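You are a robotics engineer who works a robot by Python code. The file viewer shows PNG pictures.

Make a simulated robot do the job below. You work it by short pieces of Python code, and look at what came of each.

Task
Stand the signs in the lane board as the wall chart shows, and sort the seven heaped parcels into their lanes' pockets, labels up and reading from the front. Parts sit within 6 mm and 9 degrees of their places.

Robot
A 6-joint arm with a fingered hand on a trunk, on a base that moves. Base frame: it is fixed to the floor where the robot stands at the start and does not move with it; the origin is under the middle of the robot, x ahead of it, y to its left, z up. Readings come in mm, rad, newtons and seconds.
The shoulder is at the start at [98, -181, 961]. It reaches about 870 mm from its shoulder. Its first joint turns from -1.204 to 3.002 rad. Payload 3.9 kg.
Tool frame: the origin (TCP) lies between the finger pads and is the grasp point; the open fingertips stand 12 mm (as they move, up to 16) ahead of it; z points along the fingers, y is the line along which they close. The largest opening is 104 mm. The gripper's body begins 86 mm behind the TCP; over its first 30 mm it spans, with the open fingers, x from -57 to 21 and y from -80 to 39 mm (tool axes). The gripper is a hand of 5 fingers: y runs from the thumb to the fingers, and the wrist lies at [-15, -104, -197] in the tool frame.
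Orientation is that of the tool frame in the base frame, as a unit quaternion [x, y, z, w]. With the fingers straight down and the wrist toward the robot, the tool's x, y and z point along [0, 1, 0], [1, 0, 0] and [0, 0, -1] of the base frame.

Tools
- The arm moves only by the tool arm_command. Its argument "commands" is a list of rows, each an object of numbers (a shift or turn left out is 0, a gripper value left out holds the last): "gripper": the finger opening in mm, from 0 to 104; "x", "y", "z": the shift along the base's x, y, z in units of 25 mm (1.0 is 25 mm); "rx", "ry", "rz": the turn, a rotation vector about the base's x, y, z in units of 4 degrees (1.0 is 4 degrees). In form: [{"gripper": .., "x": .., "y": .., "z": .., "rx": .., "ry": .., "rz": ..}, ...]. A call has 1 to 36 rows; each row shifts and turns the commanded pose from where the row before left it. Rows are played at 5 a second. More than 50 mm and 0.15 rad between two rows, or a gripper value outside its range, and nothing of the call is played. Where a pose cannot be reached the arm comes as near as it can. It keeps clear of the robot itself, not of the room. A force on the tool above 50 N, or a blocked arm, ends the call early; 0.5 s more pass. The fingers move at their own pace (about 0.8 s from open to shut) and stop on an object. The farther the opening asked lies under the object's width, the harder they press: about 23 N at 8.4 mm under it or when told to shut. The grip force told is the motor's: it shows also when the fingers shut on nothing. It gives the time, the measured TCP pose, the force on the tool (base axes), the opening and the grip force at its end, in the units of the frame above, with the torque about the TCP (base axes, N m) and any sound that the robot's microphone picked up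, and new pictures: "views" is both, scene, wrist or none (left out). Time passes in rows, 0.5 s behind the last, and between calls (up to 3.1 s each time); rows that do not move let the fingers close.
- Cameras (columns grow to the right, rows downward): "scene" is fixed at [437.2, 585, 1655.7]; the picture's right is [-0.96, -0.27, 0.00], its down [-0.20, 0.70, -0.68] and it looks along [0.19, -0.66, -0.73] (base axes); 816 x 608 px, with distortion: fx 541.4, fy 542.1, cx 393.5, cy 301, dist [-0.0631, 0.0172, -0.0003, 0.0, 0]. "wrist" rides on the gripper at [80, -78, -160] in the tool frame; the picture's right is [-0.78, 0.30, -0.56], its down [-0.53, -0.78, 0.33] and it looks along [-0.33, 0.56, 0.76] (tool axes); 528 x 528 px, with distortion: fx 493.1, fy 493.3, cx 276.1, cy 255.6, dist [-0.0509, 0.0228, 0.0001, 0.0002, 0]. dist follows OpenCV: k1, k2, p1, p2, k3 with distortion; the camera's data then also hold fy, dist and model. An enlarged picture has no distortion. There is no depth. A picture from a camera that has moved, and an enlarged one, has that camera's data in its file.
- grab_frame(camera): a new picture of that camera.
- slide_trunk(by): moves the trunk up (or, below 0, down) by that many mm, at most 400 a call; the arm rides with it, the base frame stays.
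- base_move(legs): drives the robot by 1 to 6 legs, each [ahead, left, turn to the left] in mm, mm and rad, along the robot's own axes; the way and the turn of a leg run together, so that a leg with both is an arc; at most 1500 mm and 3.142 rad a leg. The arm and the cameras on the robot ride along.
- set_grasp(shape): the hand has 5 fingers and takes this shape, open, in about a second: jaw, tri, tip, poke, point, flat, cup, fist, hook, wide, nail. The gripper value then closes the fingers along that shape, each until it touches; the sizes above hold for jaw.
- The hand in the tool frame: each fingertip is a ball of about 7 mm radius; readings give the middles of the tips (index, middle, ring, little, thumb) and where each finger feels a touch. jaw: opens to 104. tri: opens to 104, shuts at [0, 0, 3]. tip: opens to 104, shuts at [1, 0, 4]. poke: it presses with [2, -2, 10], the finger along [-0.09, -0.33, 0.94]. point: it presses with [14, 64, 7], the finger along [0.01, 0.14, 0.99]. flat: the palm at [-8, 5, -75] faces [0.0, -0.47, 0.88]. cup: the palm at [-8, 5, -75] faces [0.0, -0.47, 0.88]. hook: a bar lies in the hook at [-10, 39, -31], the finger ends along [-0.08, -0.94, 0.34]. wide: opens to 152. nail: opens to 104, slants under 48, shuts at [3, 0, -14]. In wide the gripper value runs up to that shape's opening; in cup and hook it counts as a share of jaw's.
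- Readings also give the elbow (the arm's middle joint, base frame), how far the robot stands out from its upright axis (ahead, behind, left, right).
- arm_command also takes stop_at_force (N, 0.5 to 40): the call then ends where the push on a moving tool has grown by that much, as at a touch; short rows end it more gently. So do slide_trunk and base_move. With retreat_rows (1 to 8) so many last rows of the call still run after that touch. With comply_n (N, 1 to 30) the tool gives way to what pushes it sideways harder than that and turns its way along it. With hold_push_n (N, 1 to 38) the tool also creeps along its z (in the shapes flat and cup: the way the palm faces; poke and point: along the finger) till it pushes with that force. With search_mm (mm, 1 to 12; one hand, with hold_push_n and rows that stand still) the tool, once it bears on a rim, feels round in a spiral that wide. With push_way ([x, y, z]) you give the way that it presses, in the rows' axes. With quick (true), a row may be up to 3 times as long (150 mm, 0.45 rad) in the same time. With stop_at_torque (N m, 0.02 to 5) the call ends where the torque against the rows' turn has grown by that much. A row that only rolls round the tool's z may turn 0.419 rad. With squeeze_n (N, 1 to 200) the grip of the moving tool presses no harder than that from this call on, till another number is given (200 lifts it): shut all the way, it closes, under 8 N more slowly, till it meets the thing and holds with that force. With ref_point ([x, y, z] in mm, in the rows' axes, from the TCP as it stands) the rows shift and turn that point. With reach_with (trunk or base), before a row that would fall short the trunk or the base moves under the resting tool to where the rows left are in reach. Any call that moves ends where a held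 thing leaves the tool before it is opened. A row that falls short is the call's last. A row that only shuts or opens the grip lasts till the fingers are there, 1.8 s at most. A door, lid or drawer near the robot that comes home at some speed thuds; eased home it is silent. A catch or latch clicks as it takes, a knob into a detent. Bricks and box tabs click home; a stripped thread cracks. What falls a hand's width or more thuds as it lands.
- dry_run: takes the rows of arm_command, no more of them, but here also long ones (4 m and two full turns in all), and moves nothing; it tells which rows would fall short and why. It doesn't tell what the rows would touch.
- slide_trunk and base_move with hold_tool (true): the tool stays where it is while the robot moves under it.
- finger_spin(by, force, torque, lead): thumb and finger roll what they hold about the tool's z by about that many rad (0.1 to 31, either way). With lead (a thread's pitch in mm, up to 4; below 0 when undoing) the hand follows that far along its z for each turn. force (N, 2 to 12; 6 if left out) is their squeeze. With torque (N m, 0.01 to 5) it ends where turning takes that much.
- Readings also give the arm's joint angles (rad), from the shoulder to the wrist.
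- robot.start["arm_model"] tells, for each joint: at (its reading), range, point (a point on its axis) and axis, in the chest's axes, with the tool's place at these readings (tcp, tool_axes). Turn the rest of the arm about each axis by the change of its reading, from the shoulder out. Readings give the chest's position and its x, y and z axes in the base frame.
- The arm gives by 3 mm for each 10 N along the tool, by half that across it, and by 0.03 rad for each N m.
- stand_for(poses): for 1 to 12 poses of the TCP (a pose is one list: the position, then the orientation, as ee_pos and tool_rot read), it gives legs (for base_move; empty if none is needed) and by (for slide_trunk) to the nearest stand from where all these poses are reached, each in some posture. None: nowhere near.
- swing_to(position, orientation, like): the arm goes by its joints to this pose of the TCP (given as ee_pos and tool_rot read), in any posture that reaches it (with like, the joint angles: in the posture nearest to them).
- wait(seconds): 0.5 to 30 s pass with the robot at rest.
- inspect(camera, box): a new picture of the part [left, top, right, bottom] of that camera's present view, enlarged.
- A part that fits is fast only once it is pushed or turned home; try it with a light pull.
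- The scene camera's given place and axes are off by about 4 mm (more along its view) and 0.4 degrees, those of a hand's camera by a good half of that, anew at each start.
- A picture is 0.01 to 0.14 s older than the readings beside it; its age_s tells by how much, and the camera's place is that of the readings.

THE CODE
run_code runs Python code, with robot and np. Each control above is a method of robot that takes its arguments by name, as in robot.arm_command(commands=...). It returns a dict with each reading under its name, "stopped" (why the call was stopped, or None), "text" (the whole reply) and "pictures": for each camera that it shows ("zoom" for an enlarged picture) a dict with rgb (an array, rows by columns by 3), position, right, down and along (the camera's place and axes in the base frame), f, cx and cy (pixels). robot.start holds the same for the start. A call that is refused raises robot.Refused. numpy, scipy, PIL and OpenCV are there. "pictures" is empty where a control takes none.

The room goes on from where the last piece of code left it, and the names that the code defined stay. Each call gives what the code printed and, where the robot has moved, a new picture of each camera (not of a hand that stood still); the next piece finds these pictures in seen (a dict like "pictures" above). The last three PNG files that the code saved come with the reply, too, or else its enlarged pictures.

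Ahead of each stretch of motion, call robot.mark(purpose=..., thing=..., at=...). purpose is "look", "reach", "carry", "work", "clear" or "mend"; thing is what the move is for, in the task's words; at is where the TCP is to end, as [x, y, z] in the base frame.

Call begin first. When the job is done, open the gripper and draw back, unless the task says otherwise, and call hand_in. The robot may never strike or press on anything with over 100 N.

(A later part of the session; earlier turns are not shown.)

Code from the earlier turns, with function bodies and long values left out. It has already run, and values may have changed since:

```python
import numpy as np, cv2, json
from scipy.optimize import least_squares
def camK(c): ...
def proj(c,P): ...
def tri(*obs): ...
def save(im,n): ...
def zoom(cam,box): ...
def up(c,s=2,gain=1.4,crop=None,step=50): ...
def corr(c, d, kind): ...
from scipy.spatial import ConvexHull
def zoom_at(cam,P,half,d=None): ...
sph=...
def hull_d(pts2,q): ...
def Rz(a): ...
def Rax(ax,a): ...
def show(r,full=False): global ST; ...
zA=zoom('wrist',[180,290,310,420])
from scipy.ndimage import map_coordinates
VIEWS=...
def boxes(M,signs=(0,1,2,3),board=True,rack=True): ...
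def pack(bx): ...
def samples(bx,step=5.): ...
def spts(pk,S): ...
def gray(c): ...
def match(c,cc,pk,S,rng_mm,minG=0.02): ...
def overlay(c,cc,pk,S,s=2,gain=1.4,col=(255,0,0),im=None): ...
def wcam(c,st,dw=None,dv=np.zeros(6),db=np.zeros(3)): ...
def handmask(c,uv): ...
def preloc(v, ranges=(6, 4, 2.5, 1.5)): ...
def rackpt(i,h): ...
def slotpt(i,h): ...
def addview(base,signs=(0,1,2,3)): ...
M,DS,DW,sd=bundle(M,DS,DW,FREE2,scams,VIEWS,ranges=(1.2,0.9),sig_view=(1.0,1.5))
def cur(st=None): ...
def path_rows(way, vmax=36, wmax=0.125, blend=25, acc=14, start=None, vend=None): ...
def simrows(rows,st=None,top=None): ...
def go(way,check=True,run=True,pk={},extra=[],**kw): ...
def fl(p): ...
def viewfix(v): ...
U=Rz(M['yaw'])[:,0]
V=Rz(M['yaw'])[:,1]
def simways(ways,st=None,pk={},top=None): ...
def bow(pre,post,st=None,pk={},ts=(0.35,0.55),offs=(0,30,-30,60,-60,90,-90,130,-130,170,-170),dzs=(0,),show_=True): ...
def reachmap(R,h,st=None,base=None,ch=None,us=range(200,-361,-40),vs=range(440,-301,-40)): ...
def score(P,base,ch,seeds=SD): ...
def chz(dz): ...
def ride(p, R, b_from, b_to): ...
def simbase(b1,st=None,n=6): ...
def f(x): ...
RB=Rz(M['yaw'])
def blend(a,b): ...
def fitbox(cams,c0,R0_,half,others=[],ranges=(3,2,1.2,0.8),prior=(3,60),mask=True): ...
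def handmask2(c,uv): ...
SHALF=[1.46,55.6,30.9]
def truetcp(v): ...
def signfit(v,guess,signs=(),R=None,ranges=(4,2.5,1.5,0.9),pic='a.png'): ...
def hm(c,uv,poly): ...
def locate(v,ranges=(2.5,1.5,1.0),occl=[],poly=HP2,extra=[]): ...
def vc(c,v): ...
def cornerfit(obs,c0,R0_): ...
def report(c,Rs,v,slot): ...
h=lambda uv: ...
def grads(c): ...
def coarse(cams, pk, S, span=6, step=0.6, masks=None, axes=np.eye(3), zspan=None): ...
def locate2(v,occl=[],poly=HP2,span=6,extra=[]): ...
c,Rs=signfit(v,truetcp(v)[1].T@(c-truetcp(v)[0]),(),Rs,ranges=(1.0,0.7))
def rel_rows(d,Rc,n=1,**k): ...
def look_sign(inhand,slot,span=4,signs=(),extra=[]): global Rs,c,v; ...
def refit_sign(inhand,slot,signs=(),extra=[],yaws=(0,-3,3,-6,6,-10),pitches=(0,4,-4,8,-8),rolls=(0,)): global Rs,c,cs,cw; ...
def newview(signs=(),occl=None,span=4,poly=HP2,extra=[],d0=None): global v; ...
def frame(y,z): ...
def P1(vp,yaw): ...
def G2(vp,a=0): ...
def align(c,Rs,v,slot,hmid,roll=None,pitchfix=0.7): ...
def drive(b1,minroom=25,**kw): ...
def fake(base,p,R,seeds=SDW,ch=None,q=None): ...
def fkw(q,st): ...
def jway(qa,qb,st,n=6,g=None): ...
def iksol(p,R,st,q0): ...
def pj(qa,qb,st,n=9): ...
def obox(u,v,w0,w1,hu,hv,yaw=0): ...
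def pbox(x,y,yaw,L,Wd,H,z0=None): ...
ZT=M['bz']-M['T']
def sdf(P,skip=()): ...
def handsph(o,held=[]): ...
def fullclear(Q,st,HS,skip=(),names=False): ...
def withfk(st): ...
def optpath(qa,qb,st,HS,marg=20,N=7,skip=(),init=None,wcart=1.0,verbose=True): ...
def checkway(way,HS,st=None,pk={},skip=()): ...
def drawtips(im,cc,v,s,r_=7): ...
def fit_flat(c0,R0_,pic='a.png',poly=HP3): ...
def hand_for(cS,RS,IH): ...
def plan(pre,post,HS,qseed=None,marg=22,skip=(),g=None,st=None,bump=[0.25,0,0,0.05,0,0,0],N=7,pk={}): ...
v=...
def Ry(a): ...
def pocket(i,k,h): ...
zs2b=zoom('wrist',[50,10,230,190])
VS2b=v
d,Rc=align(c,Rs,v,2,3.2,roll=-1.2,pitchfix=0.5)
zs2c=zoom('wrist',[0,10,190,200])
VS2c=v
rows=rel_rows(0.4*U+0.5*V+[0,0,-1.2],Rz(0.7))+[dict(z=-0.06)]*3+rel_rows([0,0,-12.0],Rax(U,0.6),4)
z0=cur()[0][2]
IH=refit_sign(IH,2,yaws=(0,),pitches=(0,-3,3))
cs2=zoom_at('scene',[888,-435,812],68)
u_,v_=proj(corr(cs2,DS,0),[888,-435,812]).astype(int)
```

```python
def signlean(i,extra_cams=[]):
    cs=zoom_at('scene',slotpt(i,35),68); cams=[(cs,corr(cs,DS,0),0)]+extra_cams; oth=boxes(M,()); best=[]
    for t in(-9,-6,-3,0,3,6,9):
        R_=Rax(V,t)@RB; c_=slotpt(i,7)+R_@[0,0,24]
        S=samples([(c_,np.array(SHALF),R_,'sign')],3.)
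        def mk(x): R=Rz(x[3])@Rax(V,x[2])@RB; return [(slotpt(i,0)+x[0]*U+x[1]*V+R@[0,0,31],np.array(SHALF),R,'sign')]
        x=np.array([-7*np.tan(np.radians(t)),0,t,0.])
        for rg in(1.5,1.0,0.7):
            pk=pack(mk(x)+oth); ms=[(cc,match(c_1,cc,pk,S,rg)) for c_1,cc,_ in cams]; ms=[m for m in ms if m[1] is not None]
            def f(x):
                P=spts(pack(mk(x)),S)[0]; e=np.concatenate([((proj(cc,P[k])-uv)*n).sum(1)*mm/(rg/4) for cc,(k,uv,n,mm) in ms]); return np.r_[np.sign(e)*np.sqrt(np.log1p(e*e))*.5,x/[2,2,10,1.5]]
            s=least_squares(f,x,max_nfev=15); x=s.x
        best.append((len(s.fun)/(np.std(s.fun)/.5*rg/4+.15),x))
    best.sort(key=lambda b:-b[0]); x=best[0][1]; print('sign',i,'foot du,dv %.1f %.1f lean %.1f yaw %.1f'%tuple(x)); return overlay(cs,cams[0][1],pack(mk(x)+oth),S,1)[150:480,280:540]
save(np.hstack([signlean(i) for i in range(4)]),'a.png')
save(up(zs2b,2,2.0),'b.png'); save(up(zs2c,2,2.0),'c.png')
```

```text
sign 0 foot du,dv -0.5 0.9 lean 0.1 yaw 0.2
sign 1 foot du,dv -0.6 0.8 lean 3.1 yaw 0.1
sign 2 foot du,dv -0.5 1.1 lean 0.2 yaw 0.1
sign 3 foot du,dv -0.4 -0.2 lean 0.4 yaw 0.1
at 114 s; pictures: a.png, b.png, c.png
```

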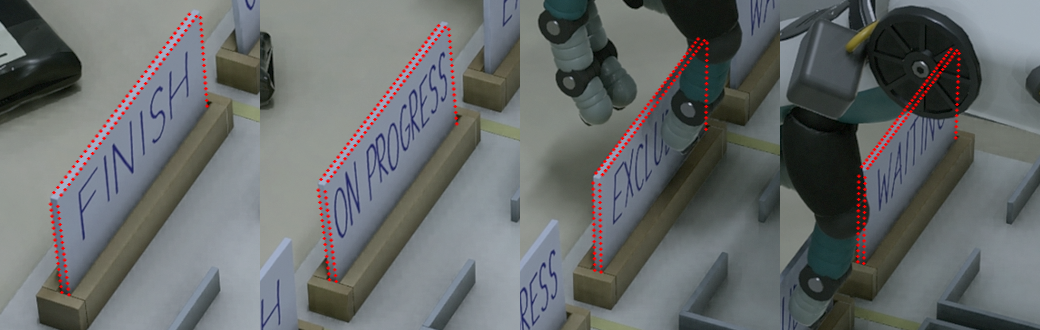

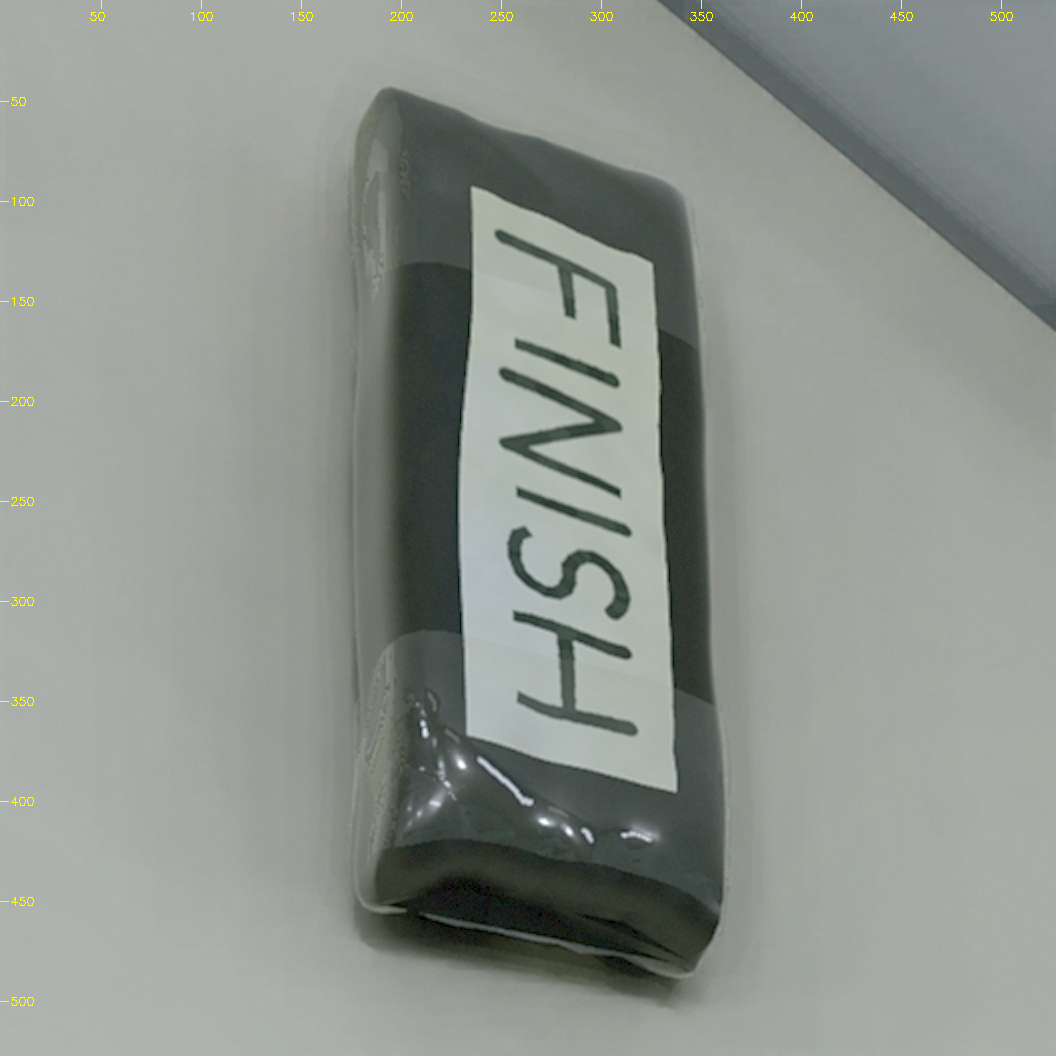

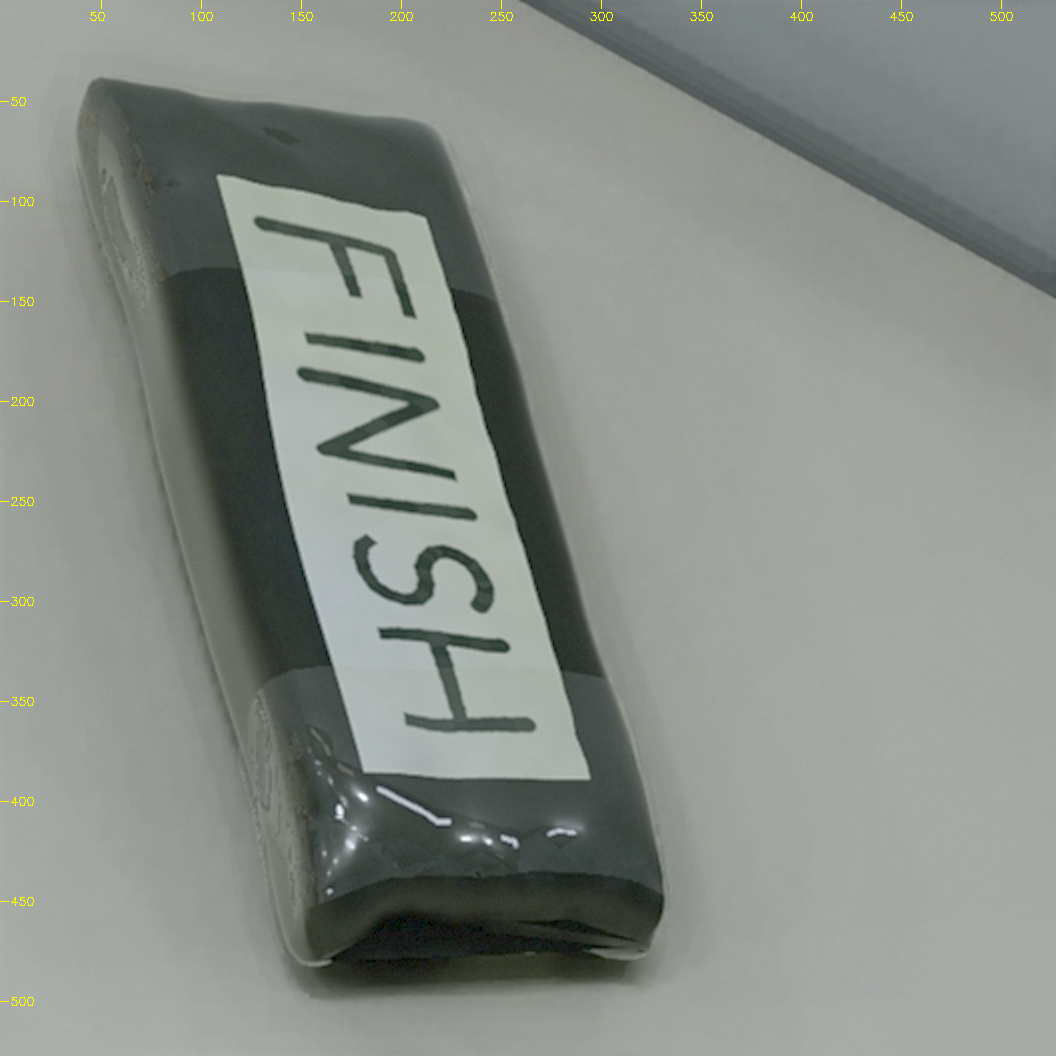

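```python
cA=corr(cs2,DS,0); cB=vc(zs2b,VS2b)
for a,b in[((337.25,275.75),(653,263)),((332.75,304.75),(471,186)),((490.5,267.75),(678,792)),((489.75,298.25),(467,737))]:
    X,e=tri((cA,a),(cB,h(b))); print(X,'h %.1f'%(X[2]-ZT),e)
def pshape(L,Wd,H):
    e=np.array([8,4.5,H/2*0.75]); return np.sign(np.round(sph,6)+1e-9)*(np.array([L/2,Wd/2,H/2])-e)+sph*e
def pcloud(x,R=None): return pshape(*x[3:6])@(Rz(x[2]) if R is None else R).T+[x[0],x[1],x[6]+x[5]/2]
def outline(cc,P,n=120):
    uv=proj(cc,P); hv=ConvexHull(uv).vertices; Q=uv[hv]; Q2=np.r_[Q,Q[:1]]; s=np.r_[0,np.cumsum(np.linalg.norm(np.diff(Q2,axis=0),axis=1))]; t=np.linspace(0,s[-1],n,endpoint=False)
    X=np.c_[np.interp(t,s,Q2[:,0]),np.interp(t,s,Q2[:,1])]; T=np.roll(X,-1,0)-np.roll(X,1,0); T/=np.linalg.norm(T,axis=1,keepdims=True); return X,np.c_[T[:,1],-T[:,0]]
def silpts(c,cc,P,rg,poly=None,occ=[],minG=0.03):
    X,N=outline(cc,P); mm=((P.mean(0)-camK(cc)[3])@camK(cc)[2][2])/cc['f']; s=np.arange(-rg/mm,rg/mm+.01,0.5); Y=X[:,None]+N[:,None]*s[None,:,None]; g=gray(c).mean(2); H_,W_=g.shape
    pr=map_coordinates(g,[Y[...,1],Y[...,0]],order=1,mode='nearest'); gr=np.gradient(pr,axis=1)*2; j=(gr*np.exp(-0.7*(s*mm/rg)**2)).argmax(1); i=np.arange(len(X)); ok=(gr[i,j]>minG)&(j>0)&(j<len(s)-1)&(X.min(1)>4)&(X[:,0]<W_-4)&(X[:,1]<H_-4)
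    if poly is not None: ok&=~hm(c,X,poly)
    for o in occ: ok&=hull_d(proj(cc,o),X)>1.5/mm
    return Y[i,j][ok],mm
def fitparcel(cams,x0,free=(0,1,2,3,4,5),occ=[],ranges=(5,3,2),hprior=None,pic=None):
    x=np.array(x0,float); free=list(free)
    for rg in ranges:
        ob=[(cc,)+silpts(c_,cc,pcloud(x),rg,poly,occ) for c_,cc,poly in cams]
        def f(y):
            z=x.copy(); z[free]=y; P=pcloud(z); e=np.concatenate([hull_d(proj(cc,P),q)*mm for cc,q,mm in ob if len(q)])
            return np.r_[e,(z[5]-(hprior or x0[5]))*(3 if hprior else 0.2)]
        s=least_squares(f,x[free],loss='soft_l1',f_scale=0.6,diff_step=None,x_scale=1.0); x[free]=s.x
    ims=[]
    for (c_,cc,poly),(_,q,mm) in zip(cams,ob):
        im=up(c_,1,1.9,step=0); X,_=outline(cc,pcloud(x)); cv2.polylines(im,[(X*8).astype(np.int32)],True,(255,0,0),1,cv2.LINE_AA,3)
        for a in q: cv2.circle(im,(int(a[0]),int(a[1])),1,(0,255,0),-1)
        m=X.mean(0).astype(int); im=np.pad(im,((300,300),(300,300),(0,0))); ims.append(im[m[1]+300-264:m[1]+300+264,m[0]+300-240:m[0]+300+240])
    if pic: save(np.hstack(ims),pic)
    return x,round(float(np.median(np.abs(s.fun))),2),len(s.fun),ims
def sc_(P): c_=zoom_at('scene',P,68); return (c_,corr(c_,DS,0),None)
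x,e,n,ims=fitparcel([(cs2,cA,None),(zs2b,cB,None),(zs2c,vc(zs2c,VS2c),None)],[888,-435,20,96,36,21,ZT],pic='a.png'); print('s2',x,e,n); PS2=x
# right heap: top parcel and WAITING, seen by the scene camera and the early wrist view
vA=VIEWS[1]; camsA=[sc_([450,-565,825]),(zA,vc(zA,vA),None)]
xT,e,n,imT=fitparcel(camsA,[447,-566,65,118,53,20,ZT+20],free=(0,1,2,3,4,6),hprior=20,ranges=(8,5,3,2)); print('top',xT,e,n)
xW,e,n,imW=fitparcel(camsA,[460,-521,-3,118,53,20,ZT],occ=[pcloud(xT)],ranges=(8,5,3,2)); print('wai',xW,e,n)
xS,e,n,imS=fitparcel(camsA,[427,-596,-22,96,37,20,ZT],occ=[pcloud(xT),pcloud(xW)],ranges=(8,5,3,2)); print('small',xS,e,n)
save(np.vstack([np.hstack([imT[0],imW[0],imS[0]]),np.hstack([imT[1],imW[1],imS[1]])]),'b.png')
```

```text
[ 921.1 -433.7  823.7] h 20.8 [0.0, 0.0]
[ 915.9 -414.9  823.5] h 20.5 [0.1, 0.1]
[ 860.5 -456.7  823.8] h 20.9 [0.1, 0.1]
[ 853.9 -437.   823.5] h 20.5 [0.1, 0.1]
s2 [ 890.  -435.    21.4   94.1   34.9   19.   803. ] 0.31 353
top [ 445.3 -557.9   62.2  115.5   55.6   20.   820. ] 0.49 153
wai [ 452.4 -520.7   -5.7  119.7   53.4   17.6  803. ] 0.41 184
small [ 540.4 -649.6  -25.8  361.7   36.6   18.   803. ] 0.42 89
at 114 s; pictures: a.png, b.png
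```

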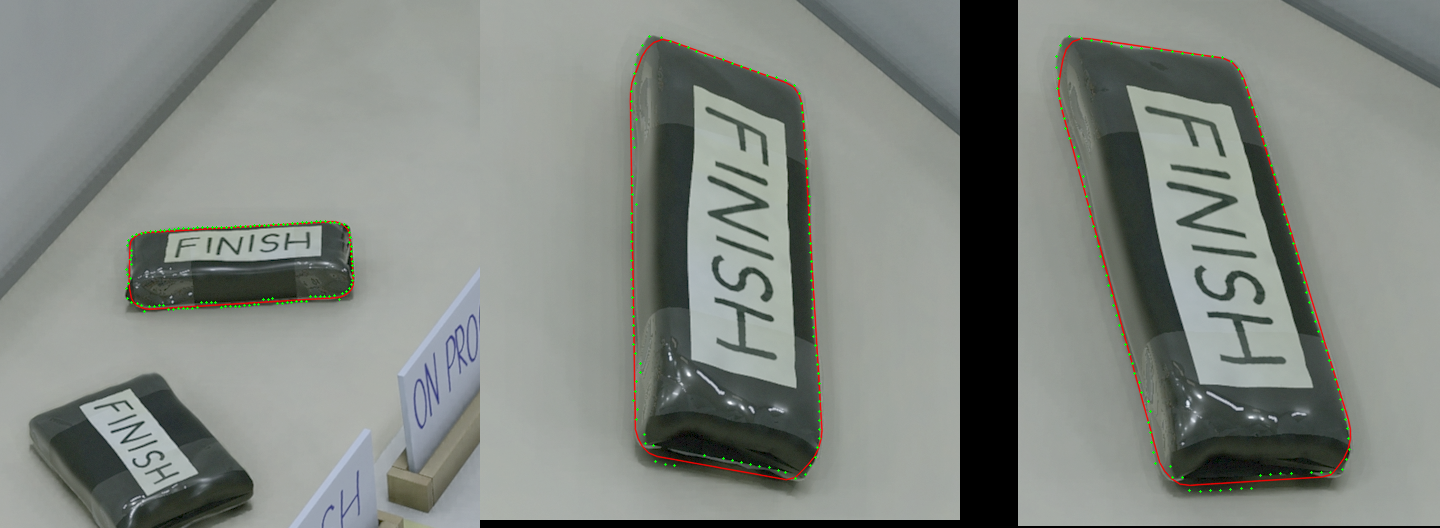

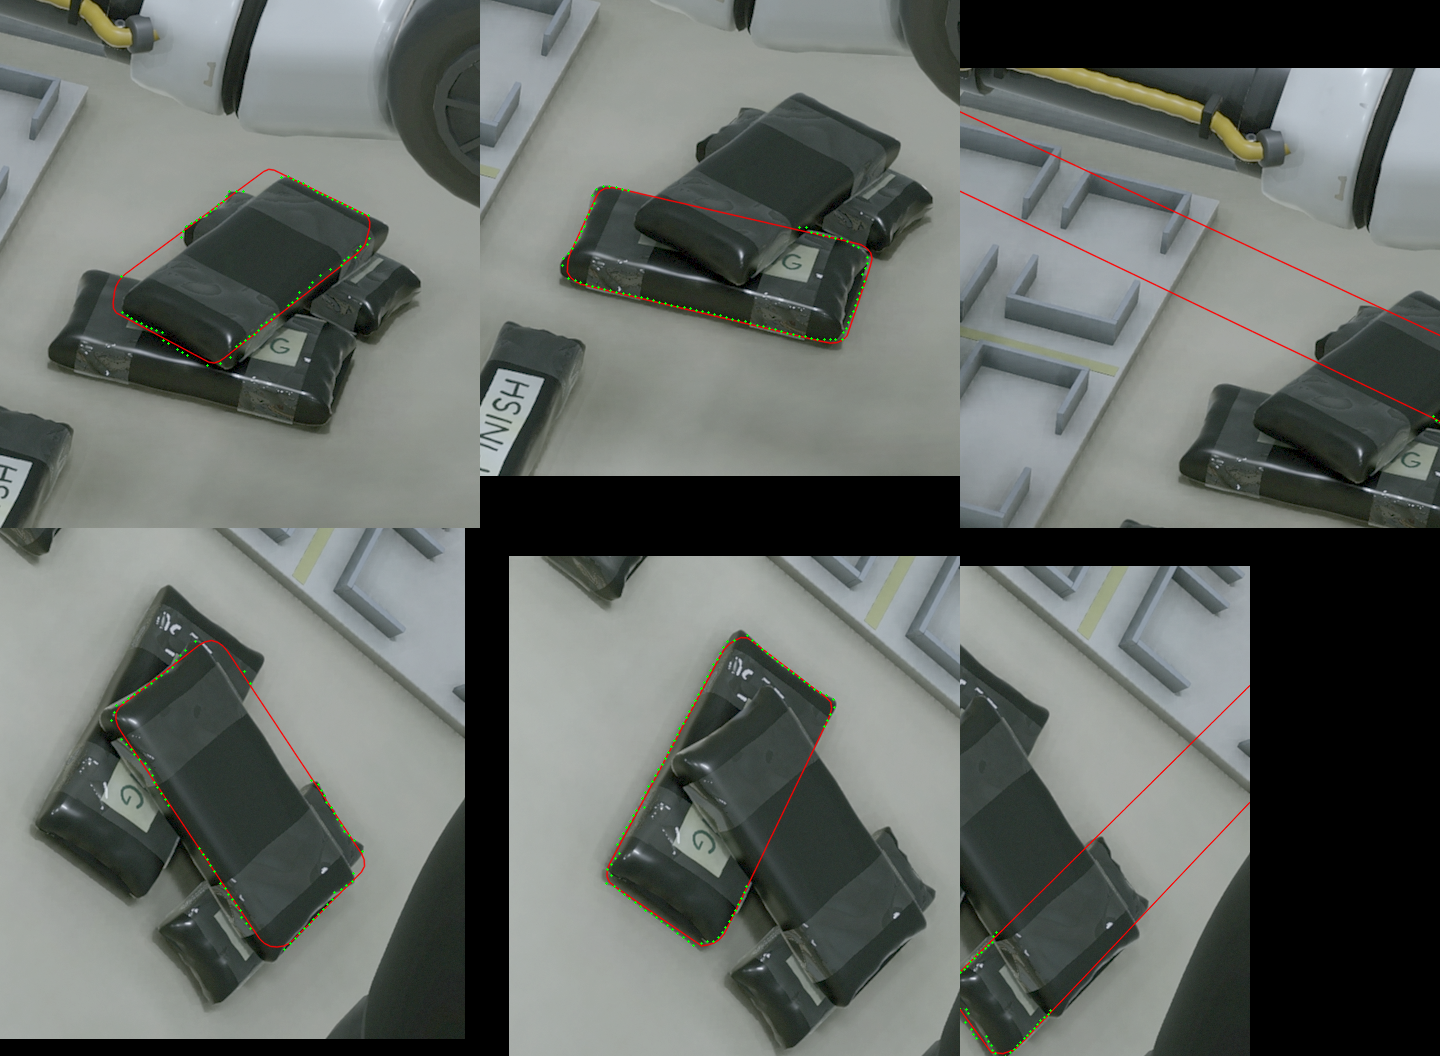

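```python
cH=camsA[0][0]; u_,v_=proj(camsA[0][1],[450,-560,820]).astype(int); print(u_,v_)
save(up(cH,4,2.2,crop=(u_-200,v_-140,u_+200,v_+140),step=20),'a.png')
```

```text
405 323
at 114 s; pictures: a.png
```

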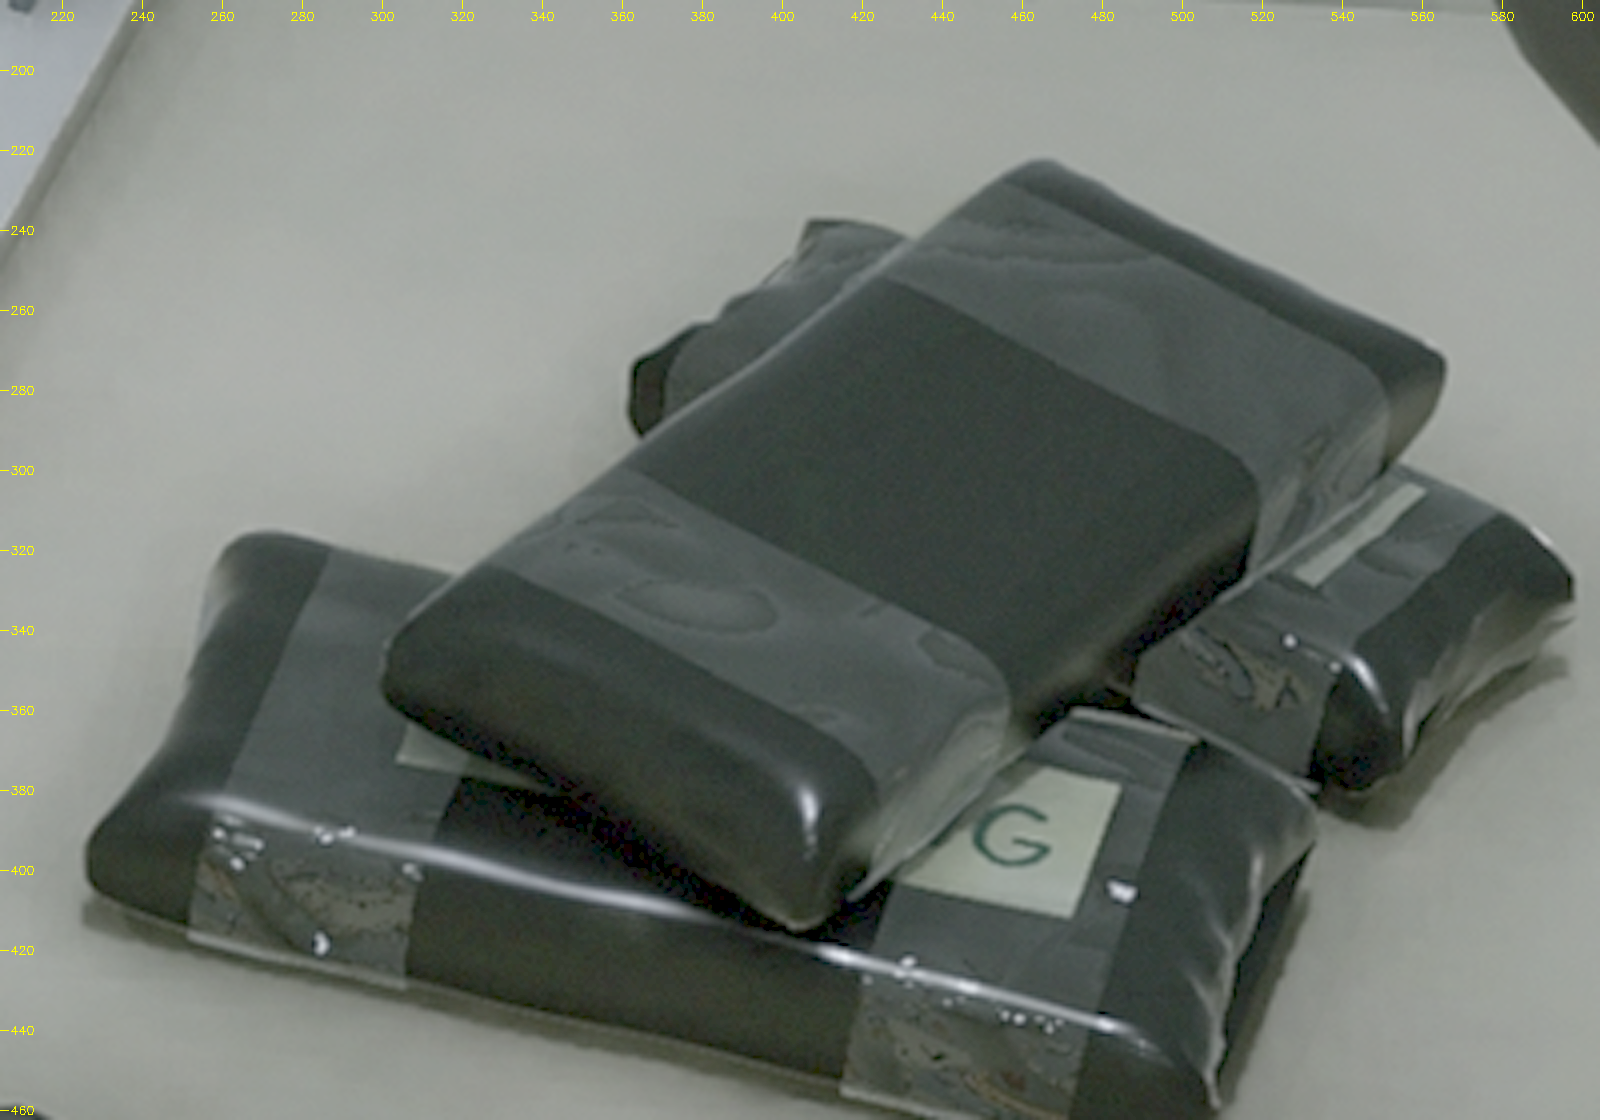

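```python
import inspect as _ins, types
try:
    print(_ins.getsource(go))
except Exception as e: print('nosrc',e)
import dis,io
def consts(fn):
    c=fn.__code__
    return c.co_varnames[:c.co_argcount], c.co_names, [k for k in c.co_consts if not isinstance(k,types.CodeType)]
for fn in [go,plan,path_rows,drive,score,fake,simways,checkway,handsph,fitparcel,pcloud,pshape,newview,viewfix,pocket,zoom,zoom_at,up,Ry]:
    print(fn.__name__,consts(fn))
cS=robot.grab_frame(camera='scene')['pictures']['scene']
save(up(cS,2,1.2),'a.png')
```

```text
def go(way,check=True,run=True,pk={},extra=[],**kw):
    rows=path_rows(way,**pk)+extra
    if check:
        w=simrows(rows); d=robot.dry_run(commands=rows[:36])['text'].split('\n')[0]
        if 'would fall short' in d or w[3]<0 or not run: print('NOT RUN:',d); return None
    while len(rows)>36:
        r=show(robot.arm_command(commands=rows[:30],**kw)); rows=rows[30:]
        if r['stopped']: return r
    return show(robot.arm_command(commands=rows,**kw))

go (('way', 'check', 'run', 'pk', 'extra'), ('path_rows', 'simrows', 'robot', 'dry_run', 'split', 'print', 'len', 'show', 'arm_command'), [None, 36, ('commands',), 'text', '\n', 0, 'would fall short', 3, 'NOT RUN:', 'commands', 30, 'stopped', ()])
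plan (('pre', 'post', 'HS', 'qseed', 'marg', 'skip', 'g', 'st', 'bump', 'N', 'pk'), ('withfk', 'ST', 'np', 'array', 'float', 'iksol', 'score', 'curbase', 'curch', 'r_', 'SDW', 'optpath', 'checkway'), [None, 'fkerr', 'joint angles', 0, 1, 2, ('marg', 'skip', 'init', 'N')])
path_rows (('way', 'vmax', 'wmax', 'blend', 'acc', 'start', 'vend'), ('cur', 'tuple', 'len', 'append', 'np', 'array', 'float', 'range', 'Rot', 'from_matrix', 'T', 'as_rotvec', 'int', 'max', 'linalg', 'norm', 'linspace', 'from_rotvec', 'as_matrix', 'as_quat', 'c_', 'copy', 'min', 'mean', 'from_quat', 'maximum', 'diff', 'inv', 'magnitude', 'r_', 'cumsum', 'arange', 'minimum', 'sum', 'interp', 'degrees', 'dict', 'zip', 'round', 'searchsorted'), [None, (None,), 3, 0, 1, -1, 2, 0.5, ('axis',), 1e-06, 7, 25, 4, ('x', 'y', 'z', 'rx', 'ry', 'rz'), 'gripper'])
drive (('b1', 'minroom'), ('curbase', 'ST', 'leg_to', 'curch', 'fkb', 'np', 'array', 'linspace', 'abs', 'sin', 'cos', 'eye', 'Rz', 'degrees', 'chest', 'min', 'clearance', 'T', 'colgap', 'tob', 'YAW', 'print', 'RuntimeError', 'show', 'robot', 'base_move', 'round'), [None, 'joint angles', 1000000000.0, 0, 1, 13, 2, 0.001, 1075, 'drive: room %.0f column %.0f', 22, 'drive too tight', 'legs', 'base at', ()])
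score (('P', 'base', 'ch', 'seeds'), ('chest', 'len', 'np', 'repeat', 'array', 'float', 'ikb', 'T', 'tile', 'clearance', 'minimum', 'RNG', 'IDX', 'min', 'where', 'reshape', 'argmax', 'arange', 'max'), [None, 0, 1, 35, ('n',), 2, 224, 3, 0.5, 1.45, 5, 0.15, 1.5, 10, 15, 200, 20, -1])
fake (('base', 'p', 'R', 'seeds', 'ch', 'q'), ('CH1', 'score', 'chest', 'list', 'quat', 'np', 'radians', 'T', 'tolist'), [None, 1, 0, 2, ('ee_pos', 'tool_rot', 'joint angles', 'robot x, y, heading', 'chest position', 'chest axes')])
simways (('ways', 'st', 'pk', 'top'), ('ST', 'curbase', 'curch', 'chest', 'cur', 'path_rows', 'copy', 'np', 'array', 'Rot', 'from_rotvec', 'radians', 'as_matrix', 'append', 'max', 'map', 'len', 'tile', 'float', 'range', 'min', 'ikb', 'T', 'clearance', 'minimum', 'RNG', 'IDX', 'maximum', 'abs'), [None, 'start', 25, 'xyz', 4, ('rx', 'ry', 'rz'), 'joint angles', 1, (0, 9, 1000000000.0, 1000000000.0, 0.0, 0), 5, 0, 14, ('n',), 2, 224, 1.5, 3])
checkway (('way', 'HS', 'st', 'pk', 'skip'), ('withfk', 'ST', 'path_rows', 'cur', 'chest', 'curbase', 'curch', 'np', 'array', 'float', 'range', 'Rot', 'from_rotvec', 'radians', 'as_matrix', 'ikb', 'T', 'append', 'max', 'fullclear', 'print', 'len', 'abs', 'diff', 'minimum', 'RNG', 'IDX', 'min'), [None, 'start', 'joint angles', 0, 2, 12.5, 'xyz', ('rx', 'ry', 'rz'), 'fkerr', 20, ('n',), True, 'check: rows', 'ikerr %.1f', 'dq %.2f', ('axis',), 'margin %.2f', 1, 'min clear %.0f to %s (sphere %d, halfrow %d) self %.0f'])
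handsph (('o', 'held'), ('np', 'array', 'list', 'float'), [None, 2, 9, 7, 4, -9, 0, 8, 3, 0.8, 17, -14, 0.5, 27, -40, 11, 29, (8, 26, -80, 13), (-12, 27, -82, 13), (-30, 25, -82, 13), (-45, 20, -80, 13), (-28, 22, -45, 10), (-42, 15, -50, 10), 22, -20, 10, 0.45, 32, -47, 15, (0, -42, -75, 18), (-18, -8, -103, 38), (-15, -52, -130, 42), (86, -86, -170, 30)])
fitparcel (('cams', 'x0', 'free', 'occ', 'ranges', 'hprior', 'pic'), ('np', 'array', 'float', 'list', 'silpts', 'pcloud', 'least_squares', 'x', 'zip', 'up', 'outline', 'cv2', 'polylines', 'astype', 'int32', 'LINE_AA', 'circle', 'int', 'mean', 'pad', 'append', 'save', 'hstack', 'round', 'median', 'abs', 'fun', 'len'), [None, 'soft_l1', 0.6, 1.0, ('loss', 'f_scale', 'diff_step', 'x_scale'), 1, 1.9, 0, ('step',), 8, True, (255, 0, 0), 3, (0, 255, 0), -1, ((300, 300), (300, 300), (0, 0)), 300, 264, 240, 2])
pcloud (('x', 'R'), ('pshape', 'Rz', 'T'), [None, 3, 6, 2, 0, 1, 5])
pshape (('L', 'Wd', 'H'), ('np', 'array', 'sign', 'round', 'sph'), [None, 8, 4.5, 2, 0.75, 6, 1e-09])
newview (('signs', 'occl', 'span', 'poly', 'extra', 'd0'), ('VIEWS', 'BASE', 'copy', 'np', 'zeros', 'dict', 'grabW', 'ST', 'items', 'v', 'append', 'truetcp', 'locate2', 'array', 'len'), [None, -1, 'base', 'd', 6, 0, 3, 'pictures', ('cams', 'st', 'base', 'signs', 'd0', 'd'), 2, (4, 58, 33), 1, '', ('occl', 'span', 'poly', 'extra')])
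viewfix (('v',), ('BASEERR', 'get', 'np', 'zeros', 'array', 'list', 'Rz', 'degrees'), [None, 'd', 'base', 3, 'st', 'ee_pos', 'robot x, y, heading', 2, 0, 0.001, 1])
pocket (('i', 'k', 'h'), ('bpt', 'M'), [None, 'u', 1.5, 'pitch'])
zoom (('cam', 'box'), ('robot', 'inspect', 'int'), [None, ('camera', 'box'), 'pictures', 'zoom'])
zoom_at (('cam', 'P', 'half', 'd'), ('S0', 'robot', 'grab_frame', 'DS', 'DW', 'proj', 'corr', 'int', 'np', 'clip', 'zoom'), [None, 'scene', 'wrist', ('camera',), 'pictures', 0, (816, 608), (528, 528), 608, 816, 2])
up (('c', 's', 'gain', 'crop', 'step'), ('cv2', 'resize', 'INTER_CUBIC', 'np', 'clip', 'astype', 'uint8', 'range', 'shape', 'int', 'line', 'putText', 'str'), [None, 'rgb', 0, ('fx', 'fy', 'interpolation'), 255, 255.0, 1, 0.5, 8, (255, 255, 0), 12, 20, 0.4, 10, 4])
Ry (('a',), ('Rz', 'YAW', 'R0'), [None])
at 114 s; pictures: a.png
```

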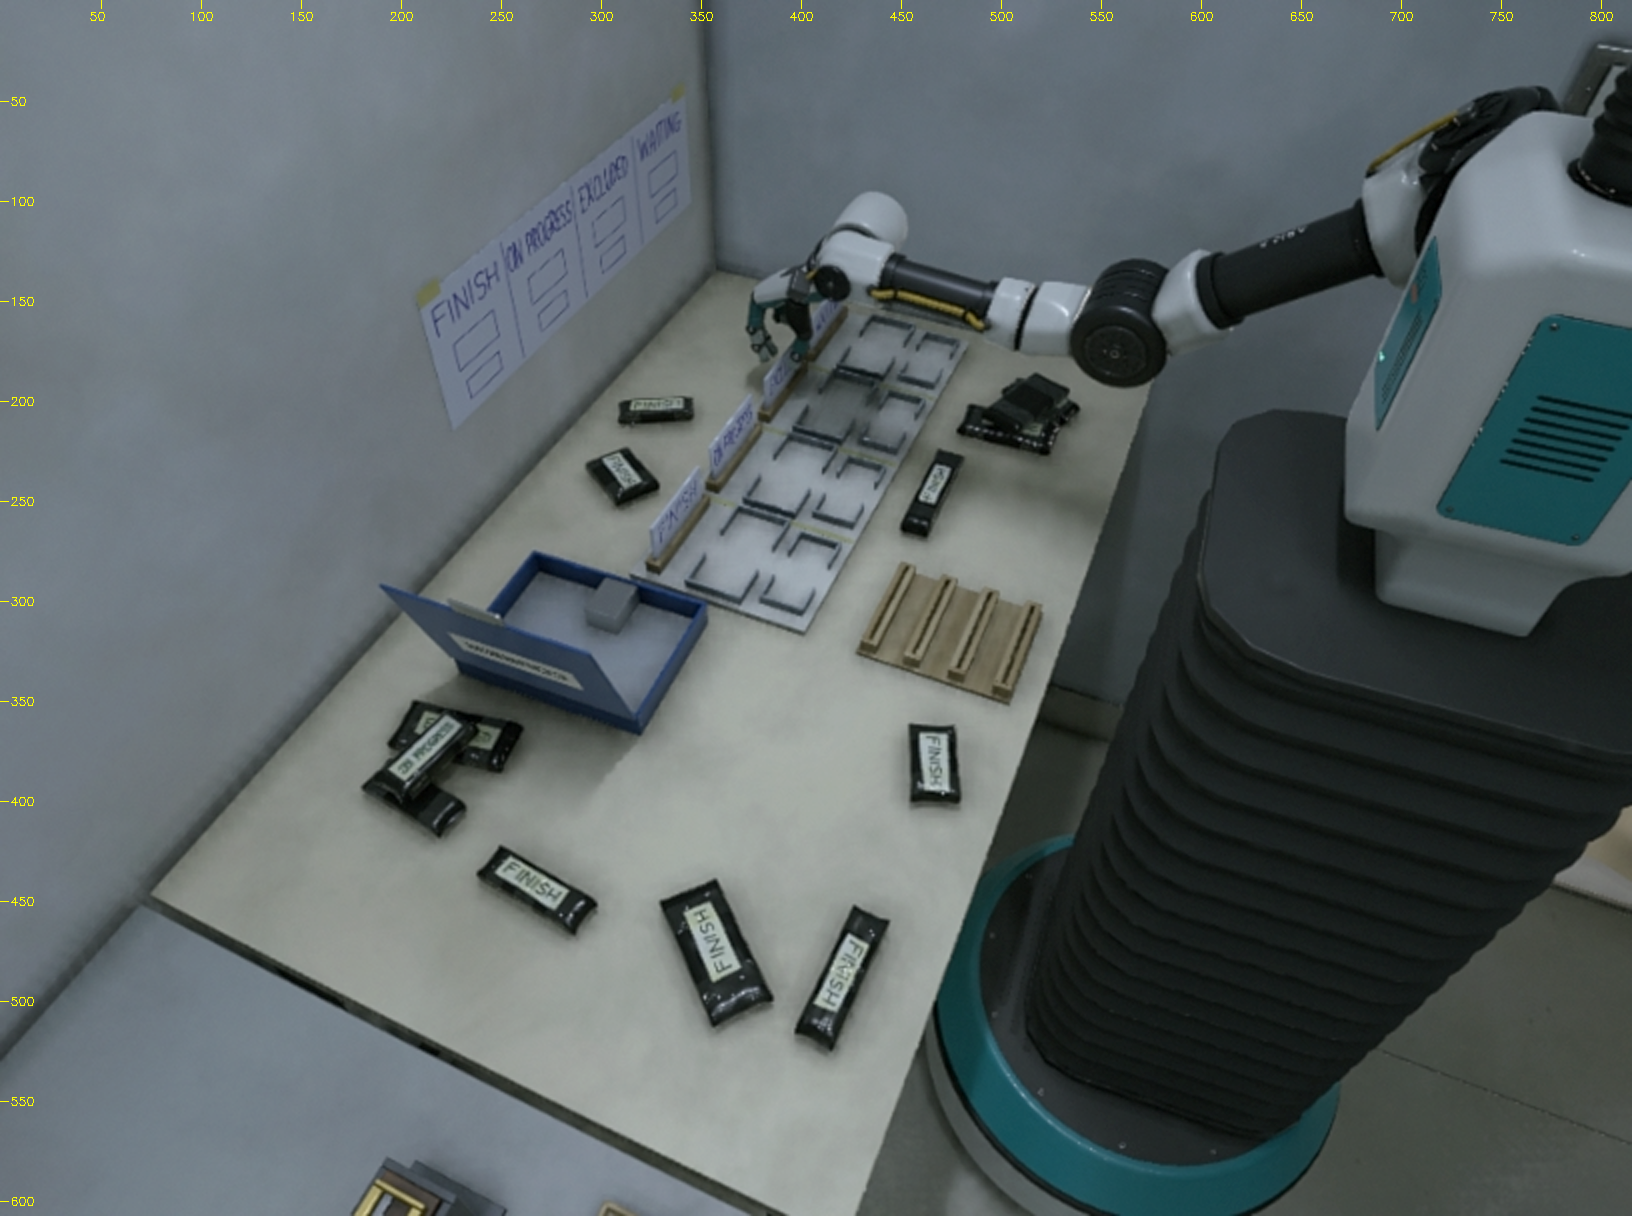

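```python
cA=zoom_at('scene',[443,-555,825],50); cB=zoom_at('scene',[910,125,825],68)
save(up(cA,2,2.0),'a.png'); save(up(cB,2,2.0),'b.png')
w0=robot.grab_frame(camera='wrist')['pictures']['wrist']; save(up(w0,2,1.3),'c.png')
```

```text
at 114 s; pictures: a.png, b.png, c.png
```

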